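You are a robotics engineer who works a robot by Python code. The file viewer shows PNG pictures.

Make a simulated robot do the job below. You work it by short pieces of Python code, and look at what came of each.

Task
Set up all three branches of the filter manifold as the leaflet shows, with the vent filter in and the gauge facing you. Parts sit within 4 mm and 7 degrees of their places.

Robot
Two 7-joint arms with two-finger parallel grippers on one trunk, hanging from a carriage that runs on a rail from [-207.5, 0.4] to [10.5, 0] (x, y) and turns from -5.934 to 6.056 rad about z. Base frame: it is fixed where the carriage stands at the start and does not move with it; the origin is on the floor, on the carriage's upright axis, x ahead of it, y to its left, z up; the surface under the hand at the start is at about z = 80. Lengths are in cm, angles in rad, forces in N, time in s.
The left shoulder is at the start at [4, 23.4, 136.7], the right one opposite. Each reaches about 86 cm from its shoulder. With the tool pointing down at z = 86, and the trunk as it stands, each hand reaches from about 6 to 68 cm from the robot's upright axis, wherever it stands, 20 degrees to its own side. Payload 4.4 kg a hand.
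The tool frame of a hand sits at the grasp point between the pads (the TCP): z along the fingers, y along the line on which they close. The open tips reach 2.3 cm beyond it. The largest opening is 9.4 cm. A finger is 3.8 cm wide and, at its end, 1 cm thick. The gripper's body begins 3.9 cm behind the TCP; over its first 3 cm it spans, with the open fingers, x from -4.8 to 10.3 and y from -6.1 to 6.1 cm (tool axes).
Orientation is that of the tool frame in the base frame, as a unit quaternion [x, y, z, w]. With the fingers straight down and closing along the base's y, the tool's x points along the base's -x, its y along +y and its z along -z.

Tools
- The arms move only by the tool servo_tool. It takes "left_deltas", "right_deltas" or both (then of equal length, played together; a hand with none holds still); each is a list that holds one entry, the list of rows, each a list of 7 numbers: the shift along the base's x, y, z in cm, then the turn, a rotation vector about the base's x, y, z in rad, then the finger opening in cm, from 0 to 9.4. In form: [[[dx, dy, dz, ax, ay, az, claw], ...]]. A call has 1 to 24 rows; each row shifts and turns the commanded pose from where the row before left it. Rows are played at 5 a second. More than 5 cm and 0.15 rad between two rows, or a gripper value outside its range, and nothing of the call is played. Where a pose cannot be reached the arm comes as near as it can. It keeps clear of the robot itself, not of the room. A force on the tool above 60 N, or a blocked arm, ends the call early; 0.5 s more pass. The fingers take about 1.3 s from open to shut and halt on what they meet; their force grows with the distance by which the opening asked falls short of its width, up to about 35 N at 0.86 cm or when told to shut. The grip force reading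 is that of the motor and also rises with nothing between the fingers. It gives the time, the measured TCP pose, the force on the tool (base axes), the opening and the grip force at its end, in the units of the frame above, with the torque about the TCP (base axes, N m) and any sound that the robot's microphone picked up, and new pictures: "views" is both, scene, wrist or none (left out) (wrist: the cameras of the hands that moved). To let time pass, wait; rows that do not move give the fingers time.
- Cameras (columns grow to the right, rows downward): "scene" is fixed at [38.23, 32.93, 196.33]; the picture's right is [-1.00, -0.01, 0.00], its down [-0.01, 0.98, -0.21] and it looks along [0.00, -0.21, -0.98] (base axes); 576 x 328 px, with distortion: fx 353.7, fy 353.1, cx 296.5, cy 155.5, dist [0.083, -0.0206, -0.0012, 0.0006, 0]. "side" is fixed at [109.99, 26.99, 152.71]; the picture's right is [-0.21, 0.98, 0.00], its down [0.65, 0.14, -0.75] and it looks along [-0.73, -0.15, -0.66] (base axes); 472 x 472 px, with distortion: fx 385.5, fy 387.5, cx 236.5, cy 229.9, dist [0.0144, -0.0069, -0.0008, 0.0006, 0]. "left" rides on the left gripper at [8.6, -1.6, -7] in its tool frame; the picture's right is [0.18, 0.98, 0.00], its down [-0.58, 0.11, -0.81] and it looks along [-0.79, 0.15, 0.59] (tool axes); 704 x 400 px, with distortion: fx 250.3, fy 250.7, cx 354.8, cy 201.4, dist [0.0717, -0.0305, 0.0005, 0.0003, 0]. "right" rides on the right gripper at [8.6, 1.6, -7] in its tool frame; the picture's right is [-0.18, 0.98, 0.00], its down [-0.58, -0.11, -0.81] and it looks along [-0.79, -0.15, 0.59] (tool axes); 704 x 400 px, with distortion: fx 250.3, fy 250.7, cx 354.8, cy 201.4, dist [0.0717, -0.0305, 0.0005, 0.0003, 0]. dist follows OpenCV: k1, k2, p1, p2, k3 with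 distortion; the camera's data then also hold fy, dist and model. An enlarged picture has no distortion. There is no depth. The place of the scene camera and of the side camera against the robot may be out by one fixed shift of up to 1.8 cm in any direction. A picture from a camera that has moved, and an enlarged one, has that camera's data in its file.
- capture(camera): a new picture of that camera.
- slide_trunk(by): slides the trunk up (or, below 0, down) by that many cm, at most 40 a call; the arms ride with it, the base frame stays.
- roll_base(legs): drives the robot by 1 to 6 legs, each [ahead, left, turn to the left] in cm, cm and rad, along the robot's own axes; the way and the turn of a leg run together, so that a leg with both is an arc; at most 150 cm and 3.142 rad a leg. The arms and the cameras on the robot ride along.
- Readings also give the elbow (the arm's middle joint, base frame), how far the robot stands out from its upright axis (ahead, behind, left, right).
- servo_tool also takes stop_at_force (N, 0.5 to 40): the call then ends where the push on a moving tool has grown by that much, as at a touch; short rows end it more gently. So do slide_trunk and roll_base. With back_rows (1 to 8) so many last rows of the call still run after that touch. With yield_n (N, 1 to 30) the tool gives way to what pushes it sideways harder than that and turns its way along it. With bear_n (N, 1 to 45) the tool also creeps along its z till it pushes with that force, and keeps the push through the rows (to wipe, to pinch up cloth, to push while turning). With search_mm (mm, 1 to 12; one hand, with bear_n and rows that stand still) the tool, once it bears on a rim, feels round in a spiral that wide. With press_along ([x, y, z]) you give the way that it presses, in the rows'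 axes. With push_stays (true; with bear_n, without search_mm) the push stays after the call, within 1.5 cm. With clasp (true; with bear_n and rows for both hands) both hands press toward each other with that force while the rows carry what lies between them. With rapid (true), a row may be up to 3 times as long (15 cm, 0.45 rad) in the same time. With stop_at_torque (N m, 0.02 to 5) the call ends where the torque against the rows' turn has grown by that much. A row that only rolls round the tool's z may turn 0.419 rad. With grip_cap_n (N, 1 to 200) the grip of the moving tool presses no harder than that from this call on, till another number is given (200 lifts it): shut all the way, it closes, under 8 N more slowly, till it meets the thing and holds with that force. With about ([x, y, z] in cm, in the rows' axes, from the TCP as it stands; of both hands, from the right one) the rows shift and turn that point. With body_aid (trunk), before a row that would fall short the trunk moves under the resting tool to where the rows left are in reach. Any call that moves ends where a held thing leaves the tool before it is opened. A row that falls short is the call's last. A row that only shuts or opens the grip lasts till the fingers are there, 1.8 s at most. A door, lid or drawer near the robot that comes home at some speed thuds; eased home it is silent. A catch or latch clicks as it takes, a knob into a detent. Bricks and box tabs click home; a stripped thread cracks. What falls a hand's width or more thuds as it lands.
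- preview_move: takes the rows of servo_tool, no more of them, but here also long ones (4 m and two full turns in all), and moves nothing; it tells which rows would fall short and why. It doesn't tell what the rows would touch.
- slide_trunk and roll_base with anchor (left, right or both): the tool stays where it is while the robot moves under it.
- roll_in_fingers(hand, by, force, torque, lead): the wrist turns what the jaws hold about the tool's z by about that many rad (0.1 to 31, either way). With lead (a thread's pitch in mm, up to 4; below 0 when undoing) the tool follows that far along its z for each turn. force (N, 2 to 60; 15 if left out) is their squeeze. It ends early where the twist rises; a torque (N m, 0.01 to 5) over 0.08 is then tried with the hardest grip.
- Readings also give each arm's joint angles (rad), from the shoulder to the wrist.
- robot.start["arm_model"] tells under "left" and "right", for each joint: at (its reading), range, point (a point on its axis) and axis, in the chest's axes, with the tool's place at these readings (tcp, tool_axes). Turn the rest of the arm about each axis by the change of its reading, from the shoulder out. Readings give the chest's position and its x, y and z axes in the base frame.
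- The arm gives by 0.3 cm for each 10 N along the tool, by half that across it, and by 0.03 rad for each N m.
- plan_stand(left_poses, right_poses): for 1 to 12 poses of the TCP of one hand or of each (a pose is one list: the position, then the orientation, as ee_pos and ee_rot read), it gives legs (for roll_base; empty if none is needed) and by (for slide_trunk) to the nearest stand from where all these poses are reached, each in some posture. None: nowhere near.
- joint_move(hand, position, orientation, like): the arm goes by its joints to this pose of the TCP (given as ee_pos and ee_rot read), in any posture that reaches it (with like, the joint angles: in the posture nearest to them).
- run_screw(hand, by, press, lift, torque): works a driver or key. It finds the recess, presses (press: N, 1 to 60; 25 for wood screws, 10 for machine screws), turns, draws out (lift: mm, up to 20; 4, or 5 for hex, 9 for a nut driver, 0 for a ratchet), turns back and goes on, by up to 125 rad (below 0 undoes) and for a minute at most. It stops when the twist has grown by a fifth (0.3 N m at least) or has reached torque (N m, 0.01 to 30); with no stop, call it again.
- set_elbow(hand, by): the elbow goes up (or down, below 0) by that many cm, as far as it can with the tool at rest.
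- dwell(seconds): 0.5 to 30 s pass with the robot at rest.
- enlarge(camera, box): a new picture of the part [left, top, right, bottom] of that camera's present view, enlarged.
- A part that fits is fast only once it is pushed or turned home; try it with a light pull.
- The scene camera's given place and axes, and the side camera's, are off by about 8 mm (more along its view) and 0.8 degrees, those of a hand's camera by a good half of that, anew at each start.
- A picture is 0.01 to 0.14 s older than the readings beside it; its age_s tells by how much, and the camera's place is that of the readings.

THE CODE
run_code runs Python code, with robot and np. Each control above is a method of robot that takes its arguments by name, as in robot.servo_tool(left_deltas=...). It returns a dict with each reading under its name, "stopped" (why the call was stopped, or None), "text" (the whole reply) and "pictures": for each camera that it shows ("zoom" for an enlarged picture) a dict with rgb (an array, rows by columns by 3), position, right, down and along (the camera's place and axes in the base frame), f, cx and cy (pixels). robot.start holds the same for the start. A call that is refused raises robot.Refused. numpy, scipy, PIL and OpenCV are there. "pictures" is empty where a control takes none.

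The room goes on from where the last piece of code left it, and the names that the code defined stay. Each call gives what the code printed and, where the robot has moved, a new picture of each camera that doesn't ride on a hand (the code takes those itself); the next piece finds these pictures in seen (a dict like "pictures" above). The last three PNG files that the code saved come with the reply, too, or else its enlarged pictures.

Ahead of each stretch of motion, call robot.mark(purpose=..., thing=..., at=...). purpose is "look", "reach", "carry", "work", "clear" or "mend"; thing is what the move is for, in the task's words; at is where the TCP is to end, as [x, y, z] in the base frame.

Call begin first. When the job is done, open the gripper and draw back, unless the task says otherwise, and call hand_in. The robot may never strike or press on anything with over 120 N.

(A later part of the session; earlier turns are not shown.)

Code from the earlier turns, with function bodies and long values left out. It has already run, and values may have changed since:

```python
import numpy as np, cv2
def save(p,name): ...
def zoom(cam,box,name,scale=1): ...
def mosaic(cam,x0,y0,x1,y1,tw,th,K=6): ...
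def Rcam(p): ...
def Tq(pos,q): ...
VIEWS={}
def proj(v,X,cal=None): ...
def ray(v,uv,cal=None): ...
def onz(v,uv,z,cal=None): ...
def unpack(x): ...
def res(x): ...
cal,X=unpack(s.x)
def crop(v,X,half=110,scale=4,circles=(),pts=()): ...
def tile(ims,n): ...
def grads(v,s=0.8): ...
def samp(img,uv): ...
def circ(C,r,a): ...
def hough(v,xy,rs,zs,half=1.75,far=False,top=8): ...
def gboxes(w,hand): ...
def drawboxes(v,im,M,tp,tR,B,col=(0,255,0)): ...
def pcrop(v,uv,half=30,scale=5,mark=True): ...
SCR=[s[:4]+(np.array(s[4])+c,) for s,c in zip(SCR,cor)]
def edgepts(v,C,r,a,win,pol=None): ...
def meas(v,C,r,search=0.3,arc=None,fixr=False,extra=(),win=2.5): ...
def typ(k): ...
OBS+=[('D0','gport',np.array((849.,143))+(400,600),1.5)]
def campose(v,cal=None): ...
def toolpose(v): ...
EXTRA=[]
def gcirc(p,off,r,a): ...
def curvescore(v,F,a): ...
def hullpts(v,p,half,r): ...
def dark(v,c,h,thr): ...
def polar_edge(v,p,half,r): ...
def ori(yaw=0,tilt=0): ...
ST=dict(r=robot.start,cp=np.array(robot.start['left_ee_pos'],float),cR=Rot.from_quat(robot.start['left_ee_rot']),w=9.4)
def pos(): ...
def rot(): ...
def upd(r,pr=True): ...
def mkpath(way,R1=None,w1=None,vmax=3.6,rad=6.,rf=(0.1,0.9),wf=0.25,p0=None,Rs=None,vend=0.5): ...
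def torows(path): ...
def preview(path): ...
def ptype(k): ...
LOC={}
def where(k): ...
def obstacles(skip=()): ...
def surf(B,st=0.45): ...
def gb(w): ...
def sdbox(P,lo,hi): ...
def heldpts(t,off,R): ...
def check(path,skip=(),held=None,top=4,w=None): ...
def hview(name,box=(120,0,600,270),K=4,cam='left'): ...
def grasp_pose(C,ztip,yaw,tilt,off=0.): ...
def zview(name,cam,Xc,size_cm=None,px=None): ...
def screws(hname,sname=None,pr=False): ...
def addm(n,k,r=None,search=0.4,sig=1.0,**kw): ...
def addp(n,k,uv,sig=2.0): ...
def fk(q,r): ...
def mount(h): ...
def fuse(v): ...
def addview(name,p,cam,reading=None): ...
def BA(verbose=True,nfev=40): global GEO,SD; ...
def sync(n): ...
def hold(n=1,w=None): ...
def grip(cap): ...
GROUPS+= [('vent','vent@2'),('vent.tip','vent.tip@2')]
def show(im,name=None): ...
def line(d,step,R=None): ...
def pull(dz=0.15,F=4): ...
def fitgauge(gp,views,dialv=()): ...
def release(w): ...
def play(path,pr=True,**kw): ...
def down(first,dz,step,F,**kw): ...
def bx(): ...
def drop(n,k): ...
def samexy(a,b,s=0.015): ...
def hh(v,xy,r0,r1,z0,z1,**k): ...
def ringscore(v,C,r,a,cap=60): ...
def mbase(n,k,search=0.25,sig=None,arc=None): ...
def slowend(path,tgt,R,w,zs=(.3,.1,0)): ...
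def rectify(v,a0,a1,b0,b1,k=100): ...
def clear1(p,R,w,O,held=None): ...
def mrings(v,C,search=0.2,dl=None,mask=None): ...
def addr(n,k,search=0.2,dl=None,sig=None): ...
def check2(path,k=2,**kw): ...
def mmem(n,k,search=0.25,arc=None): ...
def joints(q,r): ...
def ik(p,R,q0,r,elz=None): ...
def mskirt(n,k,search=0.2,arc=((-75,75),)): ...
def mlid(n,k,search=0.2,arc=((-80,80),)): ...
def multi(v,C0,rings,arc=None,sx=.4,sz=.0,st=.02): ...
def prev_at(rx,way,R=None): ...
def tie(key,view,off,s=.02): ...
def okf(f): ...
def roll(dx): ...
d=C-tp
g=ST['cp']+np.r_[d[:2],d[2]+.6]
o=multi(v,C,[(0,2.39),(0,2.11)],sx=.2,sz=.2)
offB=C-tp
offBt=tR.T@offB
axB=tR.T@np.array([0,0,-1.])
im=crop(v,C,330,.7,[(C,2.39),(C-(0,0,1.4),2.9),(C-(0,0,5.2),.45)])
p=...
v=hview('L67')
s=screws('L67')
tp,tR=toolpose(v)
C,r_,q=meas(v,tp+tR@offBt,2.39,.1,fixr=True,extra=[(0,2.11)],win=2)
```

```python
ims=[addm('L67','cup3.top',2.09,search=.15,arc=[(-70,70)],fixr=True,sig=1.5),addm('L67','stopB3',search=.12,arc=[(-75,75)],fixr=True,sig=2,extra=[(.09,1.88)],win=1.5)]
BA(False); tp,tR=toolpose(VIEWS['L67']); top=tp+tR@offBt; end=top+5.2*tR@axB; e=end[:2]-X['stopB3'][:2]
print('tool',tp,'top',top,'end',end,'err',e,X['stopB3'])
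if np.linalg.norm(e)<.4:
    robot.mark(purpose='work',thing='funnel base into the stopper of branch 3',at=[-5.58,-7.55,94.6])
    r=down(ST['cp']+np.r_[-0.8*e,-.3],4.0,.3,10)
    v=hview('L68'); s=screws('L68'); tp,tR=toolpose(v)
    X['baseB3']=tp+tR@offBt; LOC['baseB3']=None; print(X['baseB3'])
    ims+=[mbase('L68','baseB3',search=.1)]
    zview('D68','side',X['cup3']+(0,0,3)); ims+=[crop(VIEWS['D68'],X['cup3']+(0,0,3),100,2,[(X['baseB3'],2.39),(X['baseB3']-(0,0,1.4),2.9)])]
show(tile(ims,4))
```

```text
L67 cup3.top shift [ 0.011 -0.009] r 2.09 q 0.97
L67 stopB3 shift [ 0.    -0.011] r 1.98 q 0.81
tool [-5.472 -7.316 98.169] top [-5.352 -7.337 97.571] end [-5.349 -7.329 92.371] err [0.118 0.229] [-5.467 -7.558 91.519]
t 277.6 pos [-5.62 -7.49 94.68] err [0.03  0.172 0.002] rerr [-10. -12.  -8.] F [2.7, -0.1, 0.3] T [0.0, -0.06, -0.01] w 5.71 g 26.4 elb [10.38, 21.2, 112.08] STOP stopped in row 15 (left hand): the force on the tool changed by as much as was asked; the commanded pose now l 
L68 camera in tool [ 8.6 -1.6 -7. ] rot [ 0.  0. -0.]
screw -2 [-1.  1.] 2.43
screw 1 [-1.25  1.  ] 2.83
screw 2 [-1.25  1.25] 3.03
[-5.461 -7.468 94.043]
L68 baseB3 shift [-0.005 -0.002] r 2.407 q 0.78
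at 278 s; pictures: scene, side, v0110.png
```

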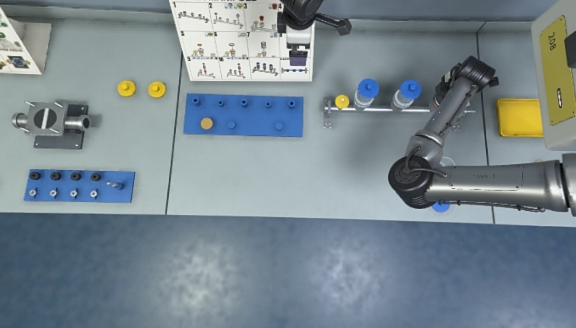

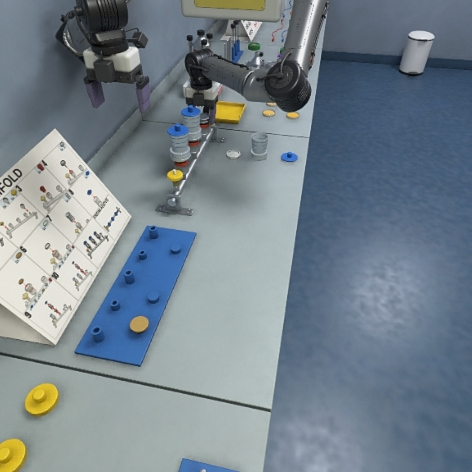

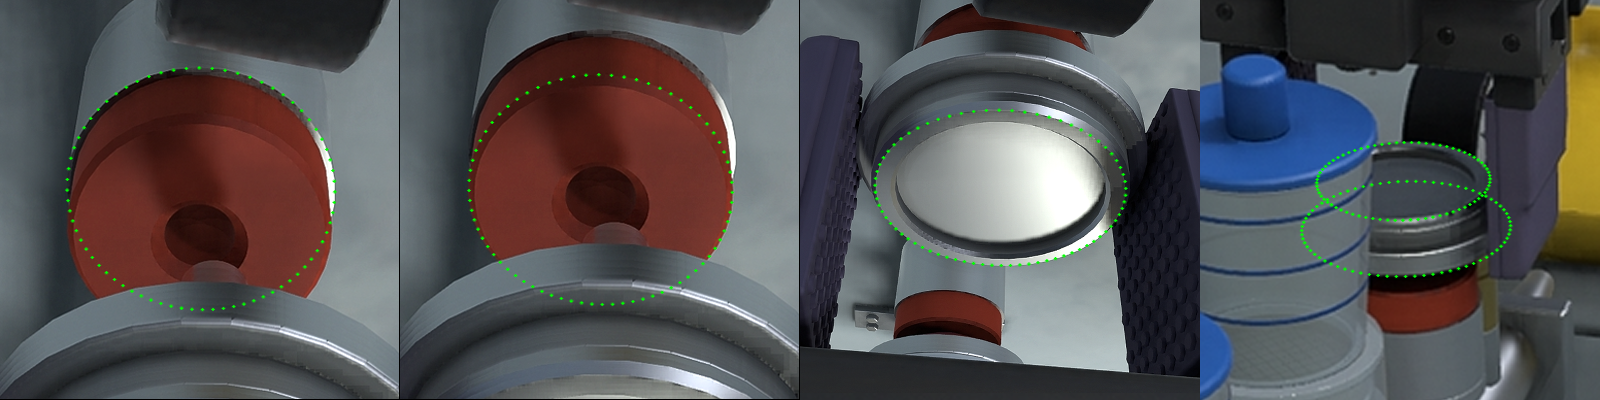

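```python
LOC['base1']=np.r_[X['stopB3'][:2],94.0]
F=X['fritA.top']; DX=10.0-bx(); tgt=np.r_[F[0]-DX+.15,F[1]+.1,88.8]
c0=ST['cp'].copy(); R_=ori(0); sv=ST['w']; ST['w']=7.0
way=[c0+(0,0,4.8),(-3,6,99.2),(24,7,95),tgt]
p=mkpath(way,R_,5.0,vmax=4.0,rad=[2.0,7,7],wf=.3)
c1=check2(p,2,top=6); pv=preview(p); print(len(p),c1,pv)
pv2=preview(mkpath(way+[np.r_[tgt[:2]+(.6,0),84.3]],R_,5.0,vmax=5,rad=[2.0,7,7,1])); print(pv2)
ST['cp']=tgt.copy(); ST['w']=5.0; ST['shift']=np.array([DX,0,0])
c2=check([(tgt+(DX*t,0,0),ori(0),5.0) for t in (.01,.3,.6,1)],top=4); print(c2)
ST['cp'],ST['w']=c0,sv; ST['shift']=0
if 'every' in pv and 'every' in pv2 and c1[0][1]>1.4 and c2[0][1]>2:
    robot.mark(purpose='clear',thing='funnel base of branch 3',at=[-5.6,-7.6,99.4])
    release(7.0)
    robot.mark(purpose='reach',thing='frit for branch 3',at=[float(F[0]),float(F[1]),84.6])
    play(p); roll(DX); ST['cR']=ori(0)
    v=hview('L69'); v['ps']=np.array([3,2,1,1,1,1.]); s=screws('L69')
    ims=[addr('L69','fritA.top',search=.5)]
    show(cv2.resize(v['rgb'],None,fx=.5,fy=.5,interpolation=cv2.INTER_AREA)); show(tile(ims+s,4))
```

```text
18 [('base1', 2.07), ('gaugeA', 2.86), ('lid2', 3.14), ('fun2', 3.19), ('bracket', 3.59), ('vent', 3.59)] every row is in reach
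every row is in reach
[('vent', 3.67), ('fritA', 3.93), ('sock5', 3.97), ('sock1', 4.34)]
t 278.2 pos [-5.65 -7.52 94.67] err [ 0.     0.142 -0.008] rerr [-14. -12.  -6.] F [0.1, -0.4, -0.4] T [0.04, 0.03, -0.01] w 7.03 g 0.1 elb [10.3, 21.33, 112.2]  
t 282.2 pos [36.43 -1.43 88.79] err [-0.132  0.195 -0.01 ] rerr [ -4.  -4. -10.] F [-0.2, -0.6, -0.2] T [-0.04, 0.0, 0.0] w 5.01 g 0.1 elb [14.88, 18.86, 119.03]  
roll: t 284.6 robot [9.72, -0.09, -0.015] chest [  9.77   0.05 136.63] [0.9999, -0.0106, 0.0003] turn [ 0.199 -0.301 -7.201] pos [68.27 -1.85 88.88] err [-0.263  0.158  0.063] w 5.01 None []
L69 camera in tool [ 8.6 -1.6 -7. ] rot [ 0.  0. -0.]
screw -2 [ 1.75 -0.5 ] 1.63
screw 1 [0.25 0.5 ] 2.1
screw 2 [0.5  0.25] 2.49
L69 fritA.top shift [-0.05  -0.023] ring 0.1534 q 0.045
at 285 s; pictures: scene, side, v0111.png, v0112.png
```

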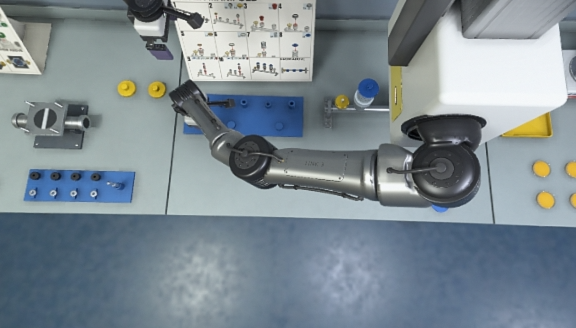

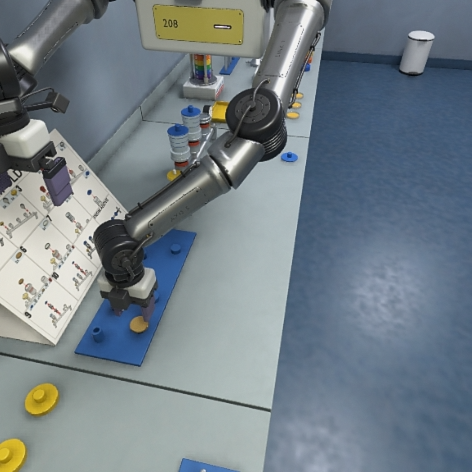

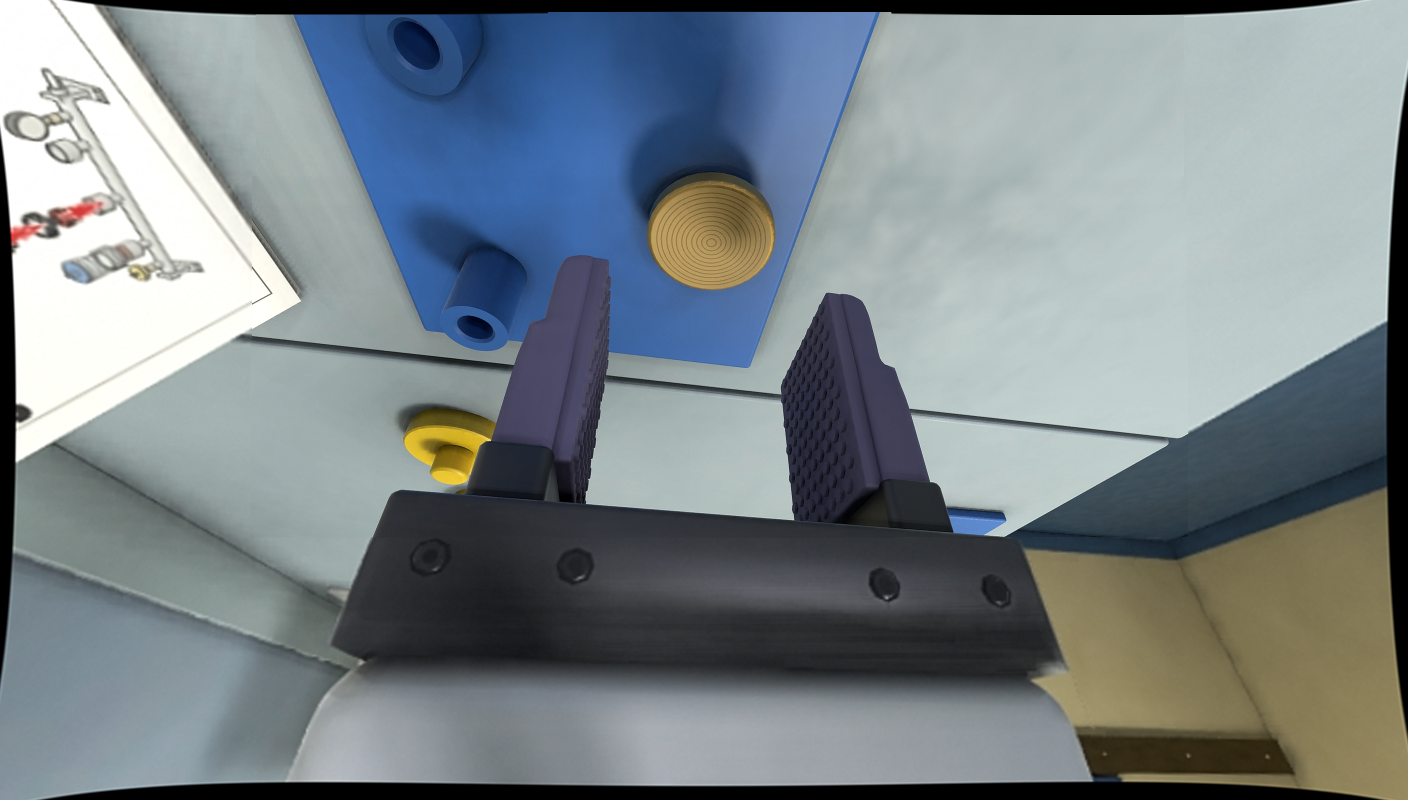

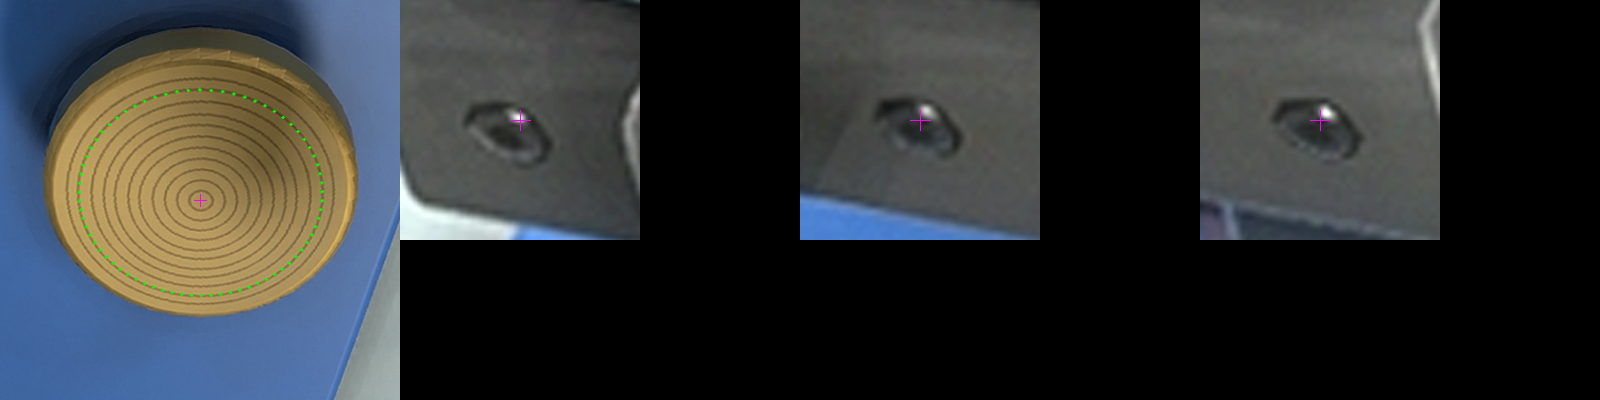

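```python
SCR[:]=[s for s in SCR if s[1]!='L69']
v=VIEWS['L69']; C,d_,q=mrings(v,X['fritA.top'],.2,None); tp=toolpose(v)[0]; d=C-tp; print(d)
g=ST['cp']+np.r_[d[:2]+(0,-.02),d[2]+1.99]
p=mkpath([g+(0,0,.3)],w1=4.7,vmax=1.8); p=slowend(p,g,ori(0),4.7,zs=(.1,0)); pv=preview(p); print(pv)
if 'every' in pv:
    play(p)
    v=hview('L70'); tp=toolpose(v)[0]; C,d_,q=mrings(v,X['fritA.top'],.3,None); Pc=campose(v)[0]; Ct=Pc+(C-Pc)*.15385/d_; print(C-tp,d_,'by scale',Ct-tp)
    show(tile([crop(v,C,230,1.3,[(C,d_*10)]),crop(zview('D70','side',C),C,130,2.3)],2))
```

```text
[ 0.18   0.089 -6.214]
every row is in reach
t 286.0 pos [68.38 -1.85 84.75] err [-0.333  0.09   0.156] rerr [ -6.  -8. -18.] F [0.3, 0.1, 0.7] T [0.02, 0.03, 0.01] w 4.72 g 0.0 elb [44.78, 14.11, 117.25]  
L70 camera in tool [ 8.6 -1.6 -7. ] rot [ 0. -0. -0.]
[ 0.107  0.053 -2.166] 0.15406916889251687 by scale [ 0.093  0.051 -2.153]
at 286 s; pictures: scene, side, v0113.png
```

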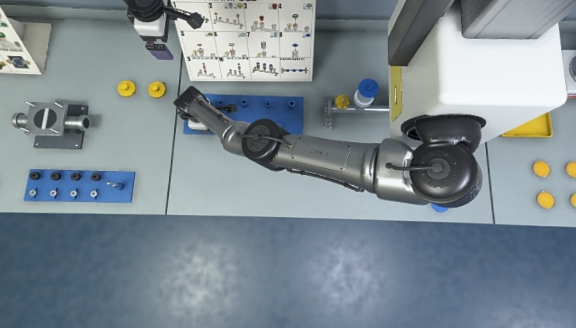

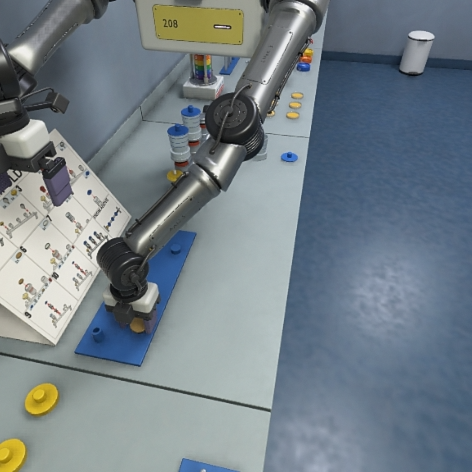

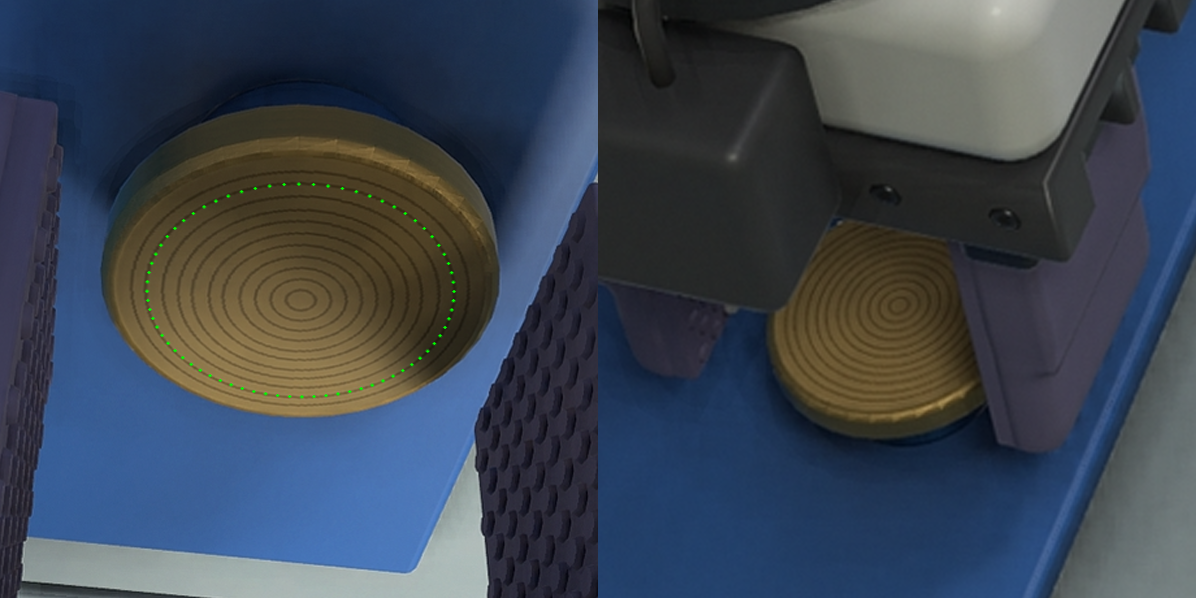

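```python
play(line((.04,.04,-.18),.2))
v=hview('L71'); tp=toolpose(v)[0]; C,d_,q=mrings(v,X['fritA.top'],.3,None); Pc=campose(v)[0]; Ct=Pc+(C-Pc)*.15385/d_; print(C-tp,d_,'by scale',Ct-tp)
if -2.03<(Ct-tp)[2]<-1.88:
    grip(15)
    v=hview('L72'); tp,tR=toolpose(v); C,d_,q=mrings(v,X['fritA.top'],.3,None); Pc=campose(v)[0]; Ct=Pc+(C-Pc)*.15385/d_; print(C-tp,d_,'by scale',Ct-tp,q)
    offF=Ct-tp; offFt=tR.T@offF
    show(tile([crop(v,C,230,1.3,[(C,d_*10)]),crop(zview('D72','side',C),C,130,2.3)],2))
```

```text
t 286.5 pos [68.46 -1.93 84.44] err [-0.293 -0.03   0.026] rerr [ -6.  -8. -18.] F [0.6, -0.7, -0.1] T [0.0, -0.03, 0.02] w 4.72 g 0.1 elb [44.74, 13.72, 116.95]  
L71 camera in tool [ 8.6 -1.6 -7. ] rot [ 0.  0. -0.]
[ 0.088  0.099 -1.903] 0.15346082196229283 by scale [ 0.112  0.103 -1.925]
t 287.5 pos [68.59 -1.83 84.53] err [-0.163  0.07   0.116] rerr [ -6.  -8. -16.] F [-0.8, -0.4, 0.7] T [0.01, -0.01, 0.0] w 3.89 g 13.5 elb [44.74, 13.72, 116.95]  
L72 camera in tool [ 8.6 -1.6 -7. ] rot [ 0.  0. -0.]
[ 0.055  0.001 -1.933] 0.15385327122743797 by scale [ 0.055  0.001 -1.932] 0.04414555651022982
at 288 s; pictures: scene, side, v0114.png
```

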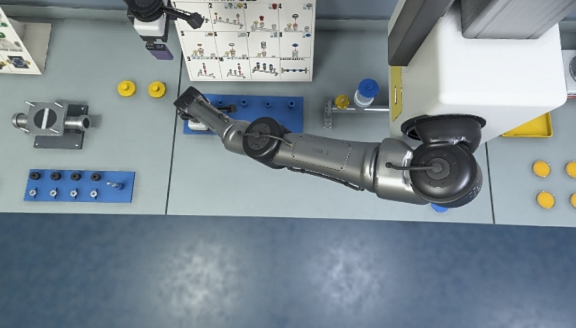

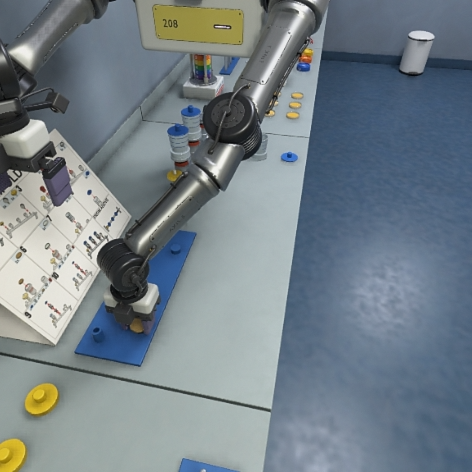

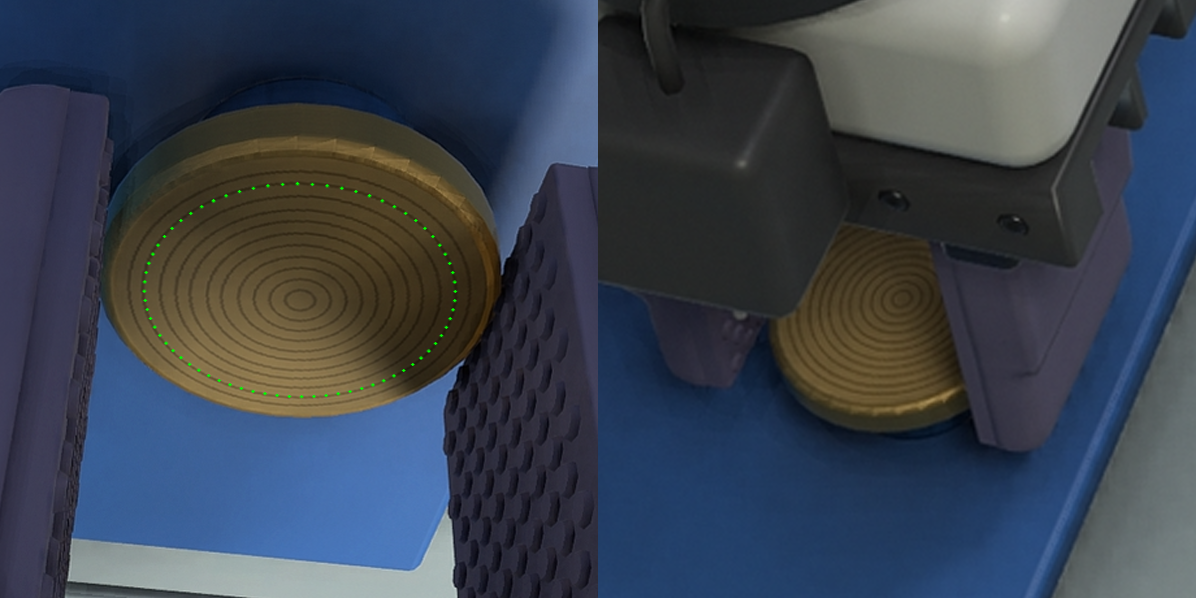

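```python
LOC['fritA']=None; H=heldpts('frit',offF,ST['cR'])
samexy('baseB3','stopB3',.06)
B=np.r_[X['stopB3'][:2],94.0]
robot.mark(purpose='carry',thing='frit for branch 3',at=[-5.52,-7.55,96.25])
r=play(mkpath([ST['cp']+(0,0,3.5),ST['cp']+(-1.5,6,6.5)],vmax=2.6,rad=2.0))
if not r['stopped'] and r['left_width']>3.7:
    r=roll(-24.0-bx()); ST['cR']=ori(0); ST['cp']=pos()+(0.08,-.08,0)
    tgt=np.r_[B[:2]-offF[:2],97.25]
    p=mkpath([(12,7,96.5),(-3.3,4.5,99.2),tgt+(0,0,2.0),tgt+(0,0,.4)],ori(0),vmax=3.8,rad=[9,6,1.4]); p=slowend(p,tgt,ori(0),0.,zs=(.12,0))
    c=check(p,held=H,w=3.85,top=6); pv=preview(p); print(len(p),c,pv)
    if c[0][1]>.4 and c[1][1]>1.3 and 'every' in pv and r['left_width']>3.7:
        play(p)
        v=hview('L73'); v['ps']=np.array([2,2,1,1,1,1.]); s=screws('L73'); tp,tR=toolpose(v)
        C,d,q=mrings(v,tp+tR@offFt,.15,None); print('in hand',tR.T@(C-tp),offFt,d)
        X['baseB3']=B.copy(); drop('L68','baseB3')
        ims=[crop(v,C,200,1,[(C,d*10)]),addm('L73','cup3.top',2.09,search=.35,arc=[(-60,60)],fixr=True,sig=1.5),mbase('L73','baseB3',search=.35,arc=[(-90,90)])]
        ims+=[crop(zview('D73','side',B),B,100,2,[(B,2.39),(C,1.93)])]
        show(tile(ims,4))
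```

```text
t 289.3 pos [67.1   4.24 91.06] err [-0.153  0.14   0.146] rerr [ -6.  -8. -16.] F [-0.6, 0.2, -0.2] T [0.03, 0.02, 0.01] w 3.89 g 13.0 elb [47.8, 27.1, 120.47]  
roll: t 291.9 robot [-24.17, 0.17, 0.006] chest [-24.3    0.17 136.62] [1.0, 0.0081, -0.0002] turn [ 0.001  0.2   18.8  ] pos [32.91  5.37 90.84] err [-0.157  0.06  -0.062] w 3.89 None []
18 [('base1', 0.77), ('gaugeA', 1.53), ('gauge', 2.93), ('stop1', 3.17), ('cup3', 4.28), ('gaugeB', 4.33)] every row is in reach
t 295.9 pos [-5.65 -7.35 97.33] err [-0.127  0.209  0.08 ] rerr [-8. -8.  0.] F [0.0, 0.5, -0.6] T [-0.01, 0.0, 0.02] w 3.89 g 13.3 elb [8.81, 21.82, 113.41]  
L73 camera in tool [ 8.6 -1.6 -7. ] rot [ 0.  0. -0.]
screw -2 [0.  1.5] 2.52
screw 1 [0.   1.25] 3.08
screw 2 [0.   0.75] 3.06
in hand [-0.033  0.01   1.933] [-0.038  0.012  1.933] 0.1538004167904954
L73 cup3.top shift [-0.042 -0.032] r 2.09 q 0.8
L73 baseB3 shift [-0.067 -0.022] r 2.39 q 0.84
at 296 s; pictures: scene, side, v0115.png
```

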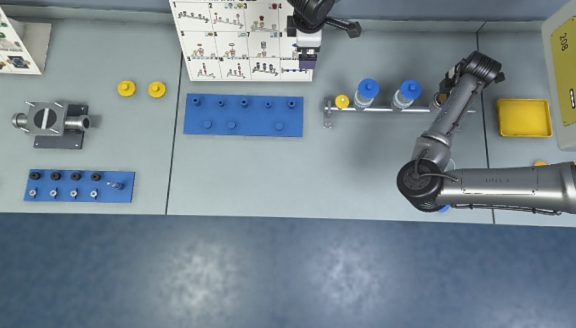

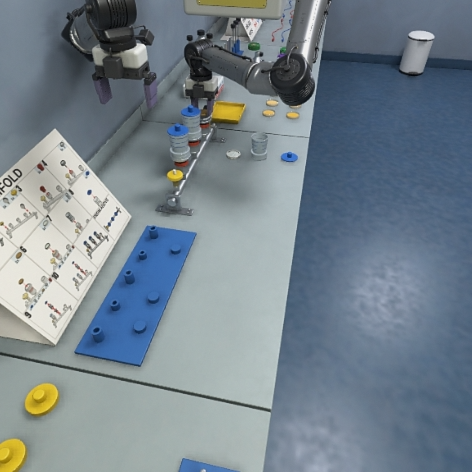

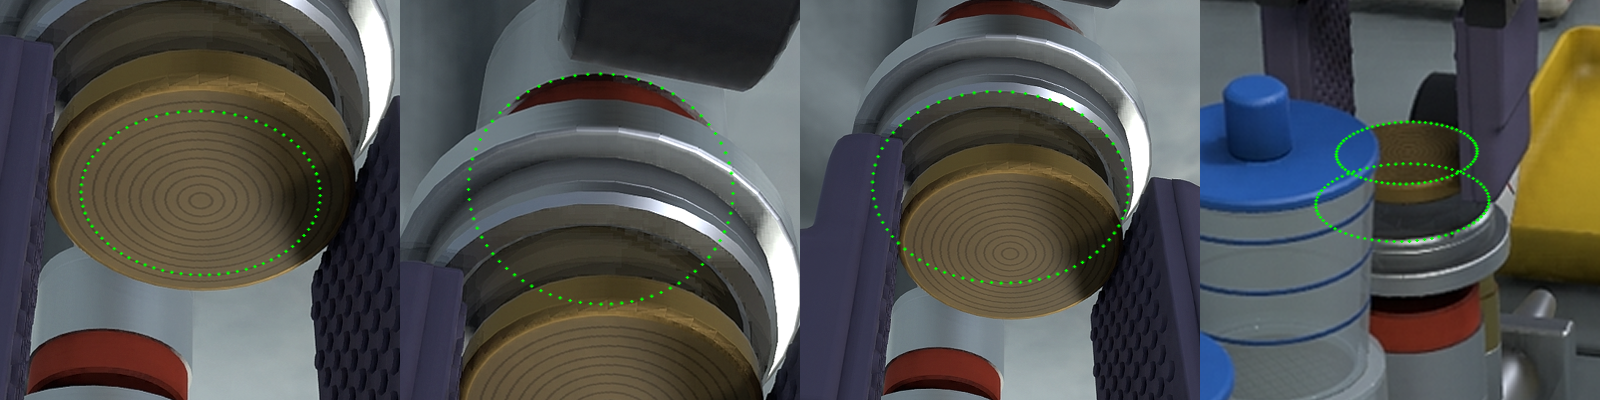

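```python
EXTRA[:]=[f for f in EXTRA if okf(f)]
BA(False); tp,tR=toolpose(VIEWS['L73']); top=tp+tR@offFt; e=top[:2]-X['baseB3'][:2]
print('tool',tp,'cp',ST['cp'],'frit top',top,'base',X['baseB3'],'err',e)
if np.linalg.norm(e)<.35:
    robot.mark(purpose='work',thing='frit into the base of branch 3',at=[-5.52,-7.55,96.25])
    r=down(ST['cp']+np.r_[-0.9*e,-.3],1.1,.12,4)
    v=hview('L74'); s=screws('L74'); tp,tR=toolpose(v); X['frit@74']=tp+tR@offFt; tie('frit@74','L74',offFt.copy(),.03)
    ims=[addr('L74','frit@74'),addm('L74','cup3.top',2.09,search=.25,arc=[(-60,60)],fixr=True,sig=1.5),mbase('L74','baseB3',search=.25,arc=[(-80,80)])]
    ims+=[crop(zview('D74','side',B),B,100,2)]
    BA(False); print('frit - base',X['frit@74']-X['baseB3'])
    show(tile(ims,4))
```

```text
tool [-5.599 -7.365 97.301] cp [-5.523 -7.559 97.25 ] frit top [-5.545 -7.366 95.368] base [-5.491 -7.555 93.999] err [-0.053  0.189]
t 298.6 pos [-5.58 -7.59 96.46] err [-0.105  0.139 -0.001] rerr [-8. -8.  0.] F [-0.9, 0.4, 0.3] T [0.03, 0.02, 0.01] w 3.89 g 13.0 elb [8.61, 21.84, 112.93] STOP stopped in row 11 (left hand): the force on the tool changed by as much as was asked; the commanded pose now l 
L74 camera in tool [ 8.6 -1.6 -7. ] rot [-0.  0. -0.]
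screw -2 [0. 2.] 2.71
screw 1 [0. 2.] 2.92
screw 2 [0.  2.5] 2.86
L74 frit@74 shift [-0.005 -0.001] ring 0.1537 q 0.0385
L74 cup3.top shift [ 0.042 -0.018] r 2.09 q 0.72
L74 baseB3 shift [0.03  0.015] r 2.39 q 0.7
frit - base [0.005 0.    0.395]
at 299 s; pictures: scene, side, v0116.png
```

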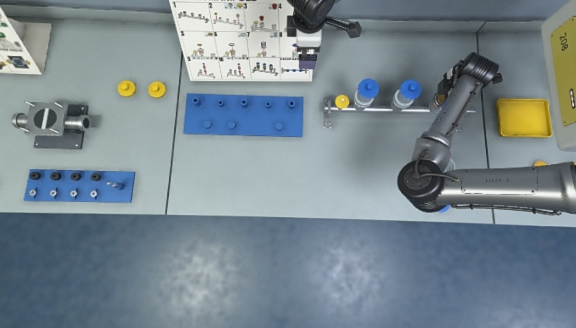

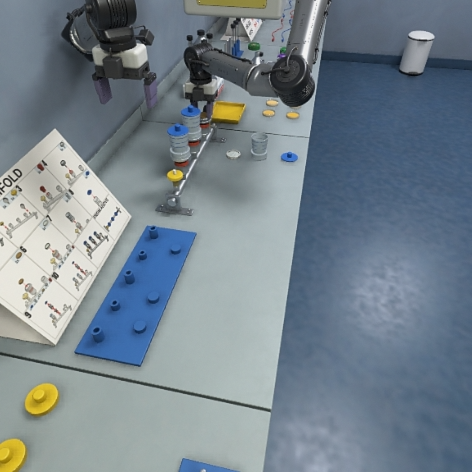

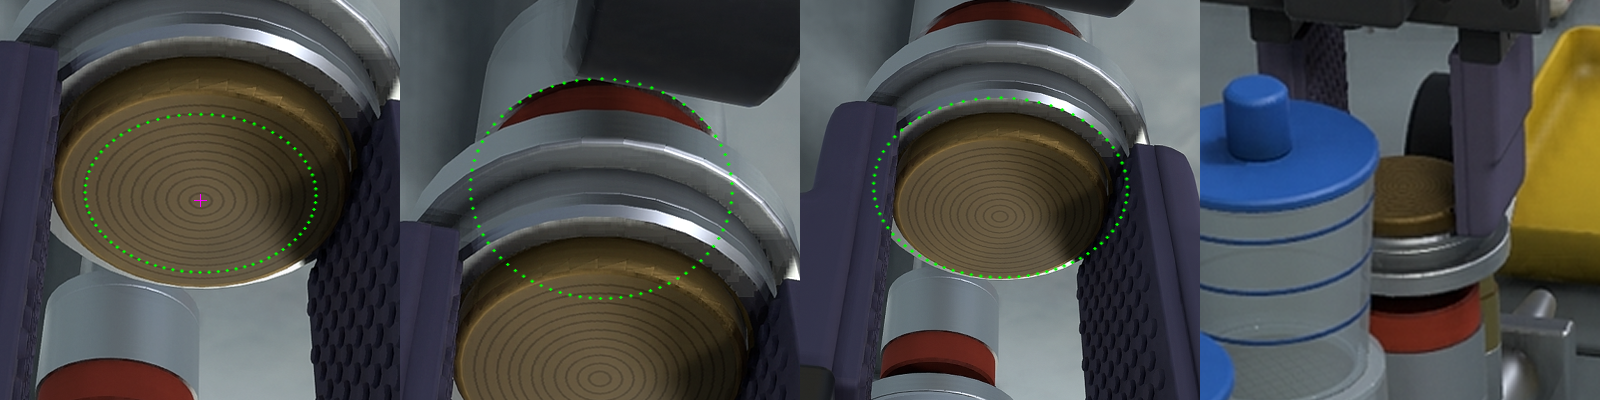

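```python
LOC['fritA']=np.r_[X['baseB3'][:2],94.3]
M=X['mem3.top']; tgt=np.r_[M[:2],88.0]+(0.1,-.2,0)
c0=ST['cp'].copy(); sv=ST['w']; ST['w']=4.9
p=mkpath([c0+(0,0,2.8),np.r_[M[:2]+(.1,-.2),99.0],tgt],ori(0),5.9,vmax=3.2,rad=[1.6,4],wf=.3)
c=check2(p,2,top=6); pv=preview(p); print(len(p),c,pv); ST['w']=sv
if c[0][1]>1 and 'every' in pv:
    robot.mark(purpose='clear',thing='frit of branch 3',at=[-5.6,-7.6,99.0])
    release(4.9)
    robot.mark(purpose='reach',thing='membrane for branch 3',at=[float(M[0]),float(M[1]),82.5])
    play(p)
    v=hview('L75',box=(120,0,704,270)); s=screws('L75')
    X['mem3.top'][2]=X['mem1.top'][2]
    ims=[addm('L75','mem3.top',2.39,.3,sig=1.5,fixr=True,extra=[(0,2.12)],win=1.5)]
    zview('D75','side',M); ims+=[mmem('D75','mem3.top')]
    zview('D75f','side',X['fun3']-(0,0,2)); ims+=[addm('D75f','fun3',search=.3,fixr=True)]
    zview('D75b','side',B); ims+=[crop(VIEWS['D75b'],B,70,2.85)]
    show(cv2.resize(v['rgb'],None,fx=.5,fy=.5,interpolation=cv2.INTER_AREA)); show(tile(ims+s[:1],5))
```

```text
10 [('fun3', 1.75), ('fritA', 2.37), ('base1', 2.41), ('gaugeA', 2.49), ('stop1', 3.38), ('gauge', 3.55)] every row is in reach
t 299.4 pos [-5.58 -7.59 96.46] err [-0.105  0.139 -0.001] rerr [-8. -8.  0.] F [-1.2, -0.4, 0.0] T [-0.02, 0.04, 0.0] w 4.88 g 0.2 elb [8.61, 21.84, 112.93]  
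t 301.8 pos [-5.58  2.72 87.88] err [-0.026  0.064 -0.12 ] rerr [-8. -8.  0.] F [-0.4, 0.4, -0.3] T [-0.01, -0.01, -0.02] w 5.88 g 0.0 elb [6.05, 32.38, 111.76]  
L75 camera in tool [ 8.6 -1.6 -7. ] rot [ 0.  0. -0.]
screw -2 [0.5 1. ] 2.93
screw 1 [0.25 1.  ] 3.08
screw 2 [0.  1.5] 3.17
L75 mem3.top shift [0.07 0.03] r 2.385 q 0.85
D75 mem3.top shift [0.024 0.028] r 2.12 q 0.76
D75f fun3 shift [-0.026  0.02 ] r 2.64 q 0.42
at 302 s; pictures: scene, side, v0117.png, v0118.png
```

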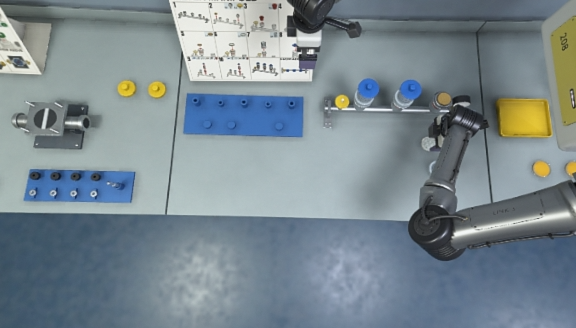

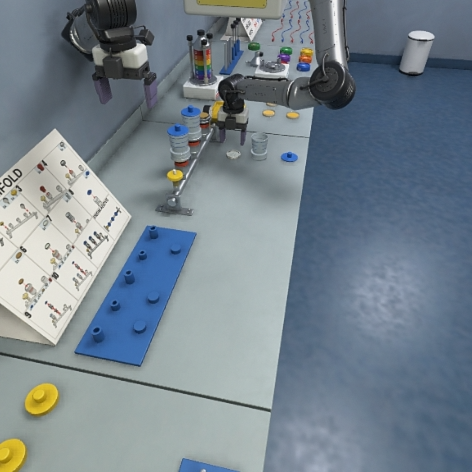

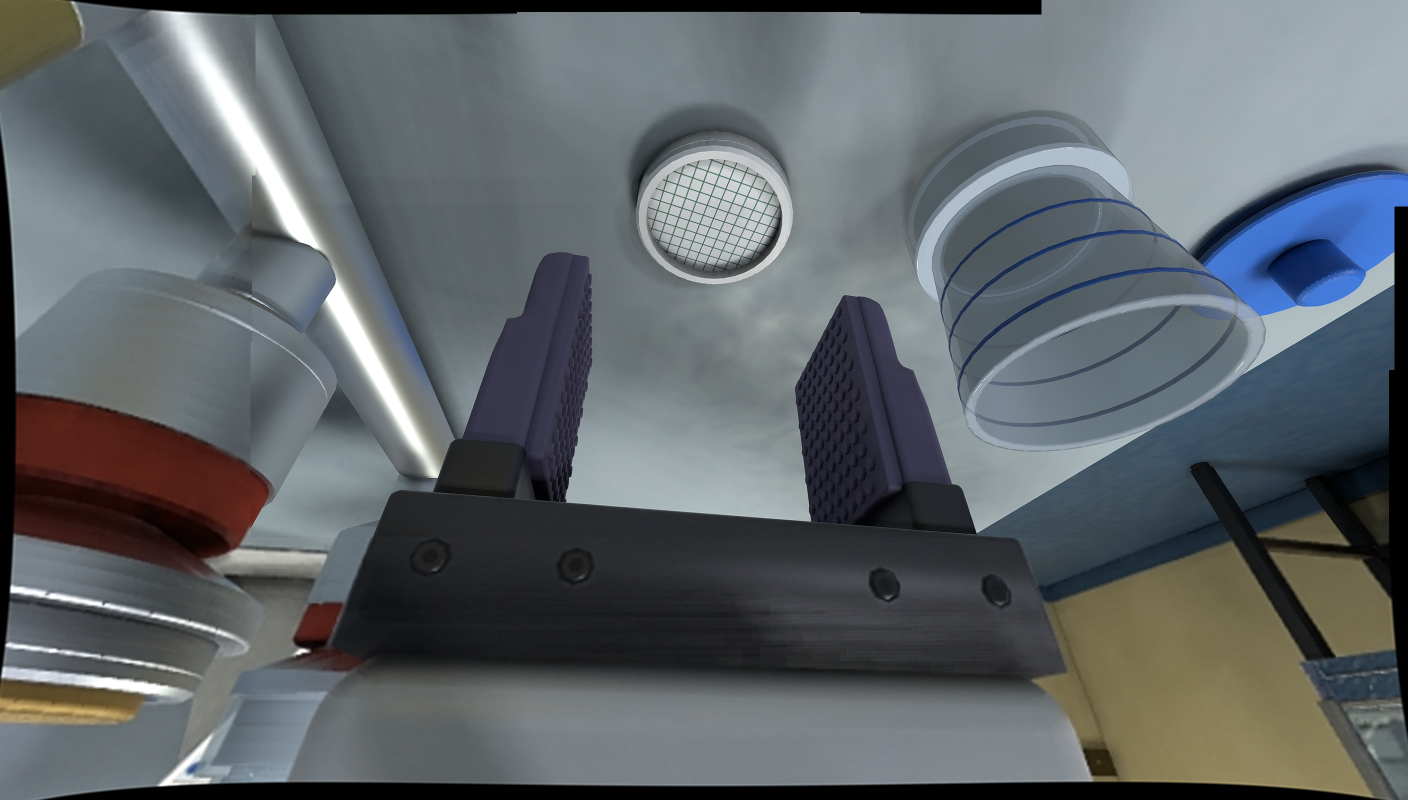

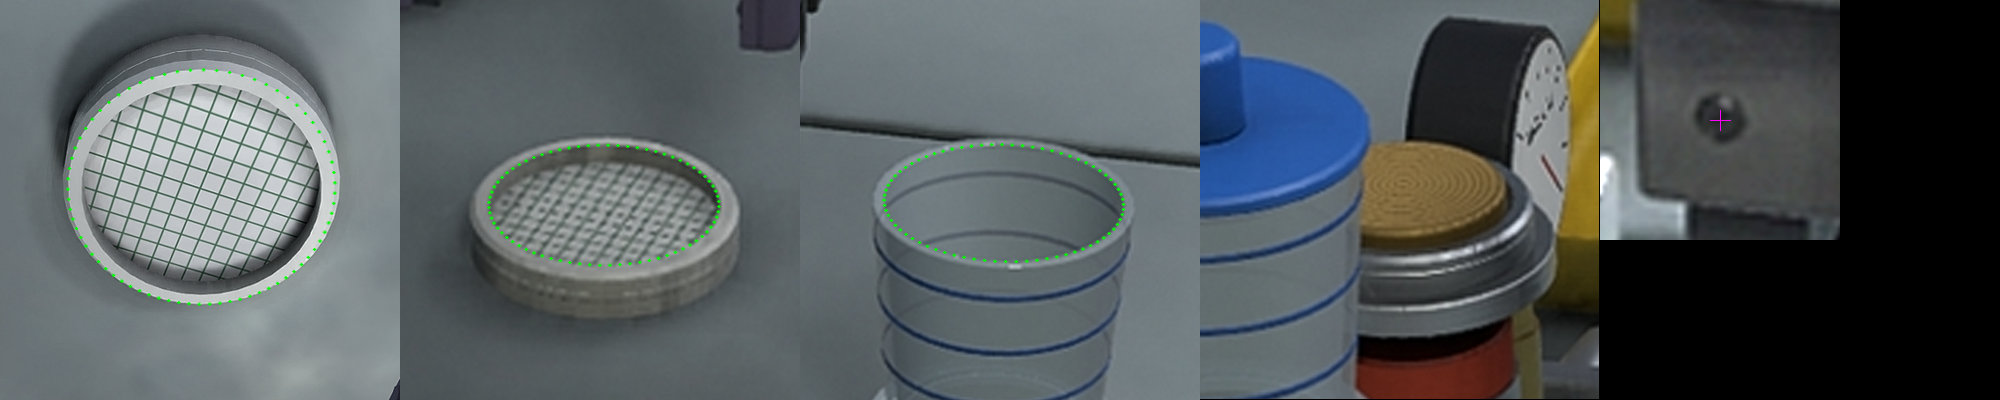

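```python
OBS[:]=[o for o in OBS if not(o[1]=='mem3.top' and o[0] not in('L75','D75'))]
BA(False); tp=toolpose(VIEWS['L75'])[0]; M=X['mem3.top']; off=tp-ST['cp']; print(tp,M,off,X['fun3'])
g=np.r_[M[:2],82.55]-off*np.array([.7,.9,.6])
print(check([(g+off,ori(0),5.9)],top=4))
play(mkpath([g+(0,0,1.0)],vmax=1.8))
r=play([(g+(0,0,z),ori(0),5.9) for z in(.55,.2,0)],stop_at_force=5)
grip(15)
v=hview('L76'); s=screws('L76'); X['mem@76']=M.copy(); GROUPS.append(('mem3.top','mem@76'))
ims=[addm('L76','mem@76',2.39,.3,sig=1.5,fixr=True,extra=[(0,2.12)],win=1.5)]
zview('D76','side',M+(0,2,3)); ims+=[mmem('D76','mem@76',arc=[(-50,50),(130,230)])]
BA(False); tp,tR=toolpose(v); offM=X['mem@76']-tp; offMt=tR.T@offM; print(tp,offM)
show(tile(ims+[VIEWS['D76']['rgb']],3))
```

```text
[-5.625  2.755 87.798] [-5.616  2.887 80.923] [-0.071  0.099 -0.202] [-7.57  11.744 87.453]
[('mem3', 0.46), ('fun3', 1.05), ('base1', 2.69), ('cup3', 3.41)]
t 303.0 pos [-5.7   2.96 83.5 ] err [-0.133  0.162 -0.171] rerr [-10.  -8.   0.] F [-0.1, 0.3, -0.7] T [-0.02, -0.02, -0.01] w 5.88 g 0.2 elb [4.73, 32.32, 109.94]  
t 304.0 pos [-5.66  2.9  82.6 ] err [-0.093  0.102 -0.071] rerr [-10.  -8.   0.] F [-0.2, 0.3, -0.4] T [0.01, -0.01, 0.02] w 5.88 g 0.1 elb [4.27, 32.07, 109.84]  
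t 305.2 pos [-5.67  2.89 82.6 ] err [-0.103  0.092 -0.071] rerr [-10.  -8.   0.] F [1.1, -0.2, 0.2] T [-0.01, 0.01, 0.0] w 4.85 g 13.6 elb [4.27, 32.07, 109.84]  
L76 camera in tool [ 8.6 -1.6 -7. ] rot [ 0.  0. -0.]
screw -2 [1.25 1.25] 2.88
screw 1 [1.25 1.5 ] 3.07
screw 2 [1.5 1. ] 3.22
L76 mem@76 shift [-0.026 -0.065] r 2.38 q 0.86
D76 mem@76 shift [-0.006  0.032] r 2.12 q 0.59
[-5.614  2.918 82.509] [-0.036 -0.023 -1.591]
at 305 s; pictures: scene, side, v0119.png
```

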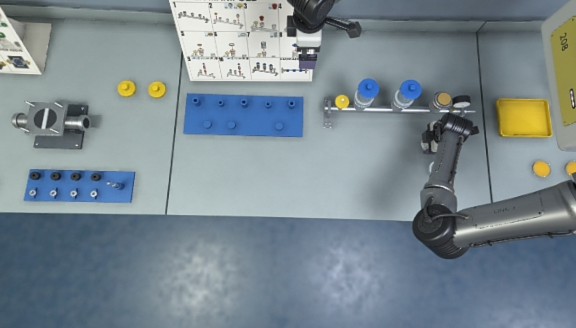

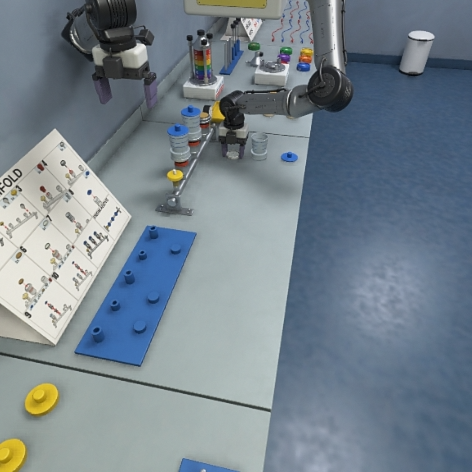

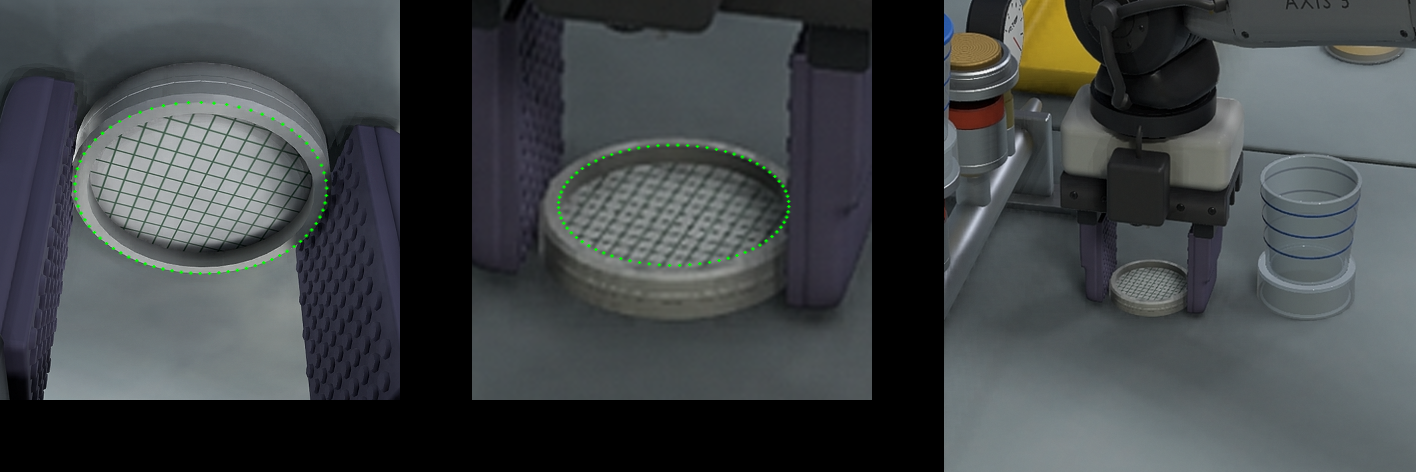

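```python
LOC['mem3']=None; H=heldpts('mem',offM+(0,0,-.12),ST['cR'])
B=X['baseB3'].copy()
tgt=np.r_[B[:2]-offM[:2],B[2]+1.8-offM[2]]+(.08,-.15,0)
c0=ST['cp'].copy()
p=mkpath([np.r_[c0[:2]+(0,-.9),99.6],tgt+(0,0,2.1),tgt+(0,0,.4)],ori(0),vmax=3.2,rad=[4,1.4]); p=slowend(p,tgt,ori(0),0.,zs=(.12,0))
c=check2(p[:-4],2,held=H,w=4.95,top=6); pv=preview(p); print(len(p),c,pv)
if c[0][1]>1 and 'every' in pv:
    robot.mark(purpose='carry',thing='membrane for branch 3',at=[-5.45,-7.55,96.5])
    play(p)
    v=hview('L77'); s=screws('L77'); tp,tR=toolpose(v)
    C,r_,q=meas(v,tp+tR@offMt,2.39,.12,fixr=True,extra=[(0,2.12)],win=1.5); print('in hand',tR.T@(C-tp),offMt,q)
    ims=[crop(v,C,250,.8,[(C,2.39),(C,2.12)]),addm('L77','cup3.top',2.09,search=.25,arc=[(-55,55)],fixr=True,sig=1.5),mbase('L77','baseB3',search=.25,arc=[(-70,70)])]
    ims+=[crop(zview('D77','side',B),B,100,2,[(B,2.39),(C,2.39)])]
    BA(False); tp,tR=toolpose(VIEWS['L77']); top=tp+tR@offMt; e=top[:2]-X['baseB3'][:2]
    print('tool',tp,'cp',ST['cp'],'top',top,'base',X['baseB3'],'err',e)
    show(tile(ims,4))
```

```text
14 [('base1', 2.22), ('fun3', 2.23), ('gaugeA', 2.25), ('fritA', 2.52), ('cup3', 3.12), ('gauge', 3.17)] every row is in reach
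t 308.4 pos [-5.45 -7.55 97.25] err [-0.059  0.132 -0.142] rerr [-10.  -8.   0.] F [-0.7, 0.1, 0.2] T [-0.01, 0.01, 0.0] w 4.85 g 13.8 elb [8.87, 21.78, 113.05]  
L77 camera in tool [ 8.6 -1.6 -7. ] rot [-0.  0. -0.]
screw -2 [0.25 0.  ] 2.65
screw 1 [ 0.25 -0.25] 2.94
screw 2 [ 0.   -0.75] 3.03
in hand [ 0.047 -0.01   1.591] [ 0.047 -0.007  1.591] 0.9555555555555556
L77 cup3.top shift [ 0.022 -0.023] r 2.09 q 0.85
L77 baseB3 shift [ 0.028 -0.028] r 2.39 q 1.0
tool [-5.467 -7.513 97.224] cp [-5.391 -7.682 97.392] top [-5.501 -7.533 95.633] base [-5.499 -7.56  94.001] err [-0.001  0.027]
at 308 s; pictures: scene, side, v0120.png
```

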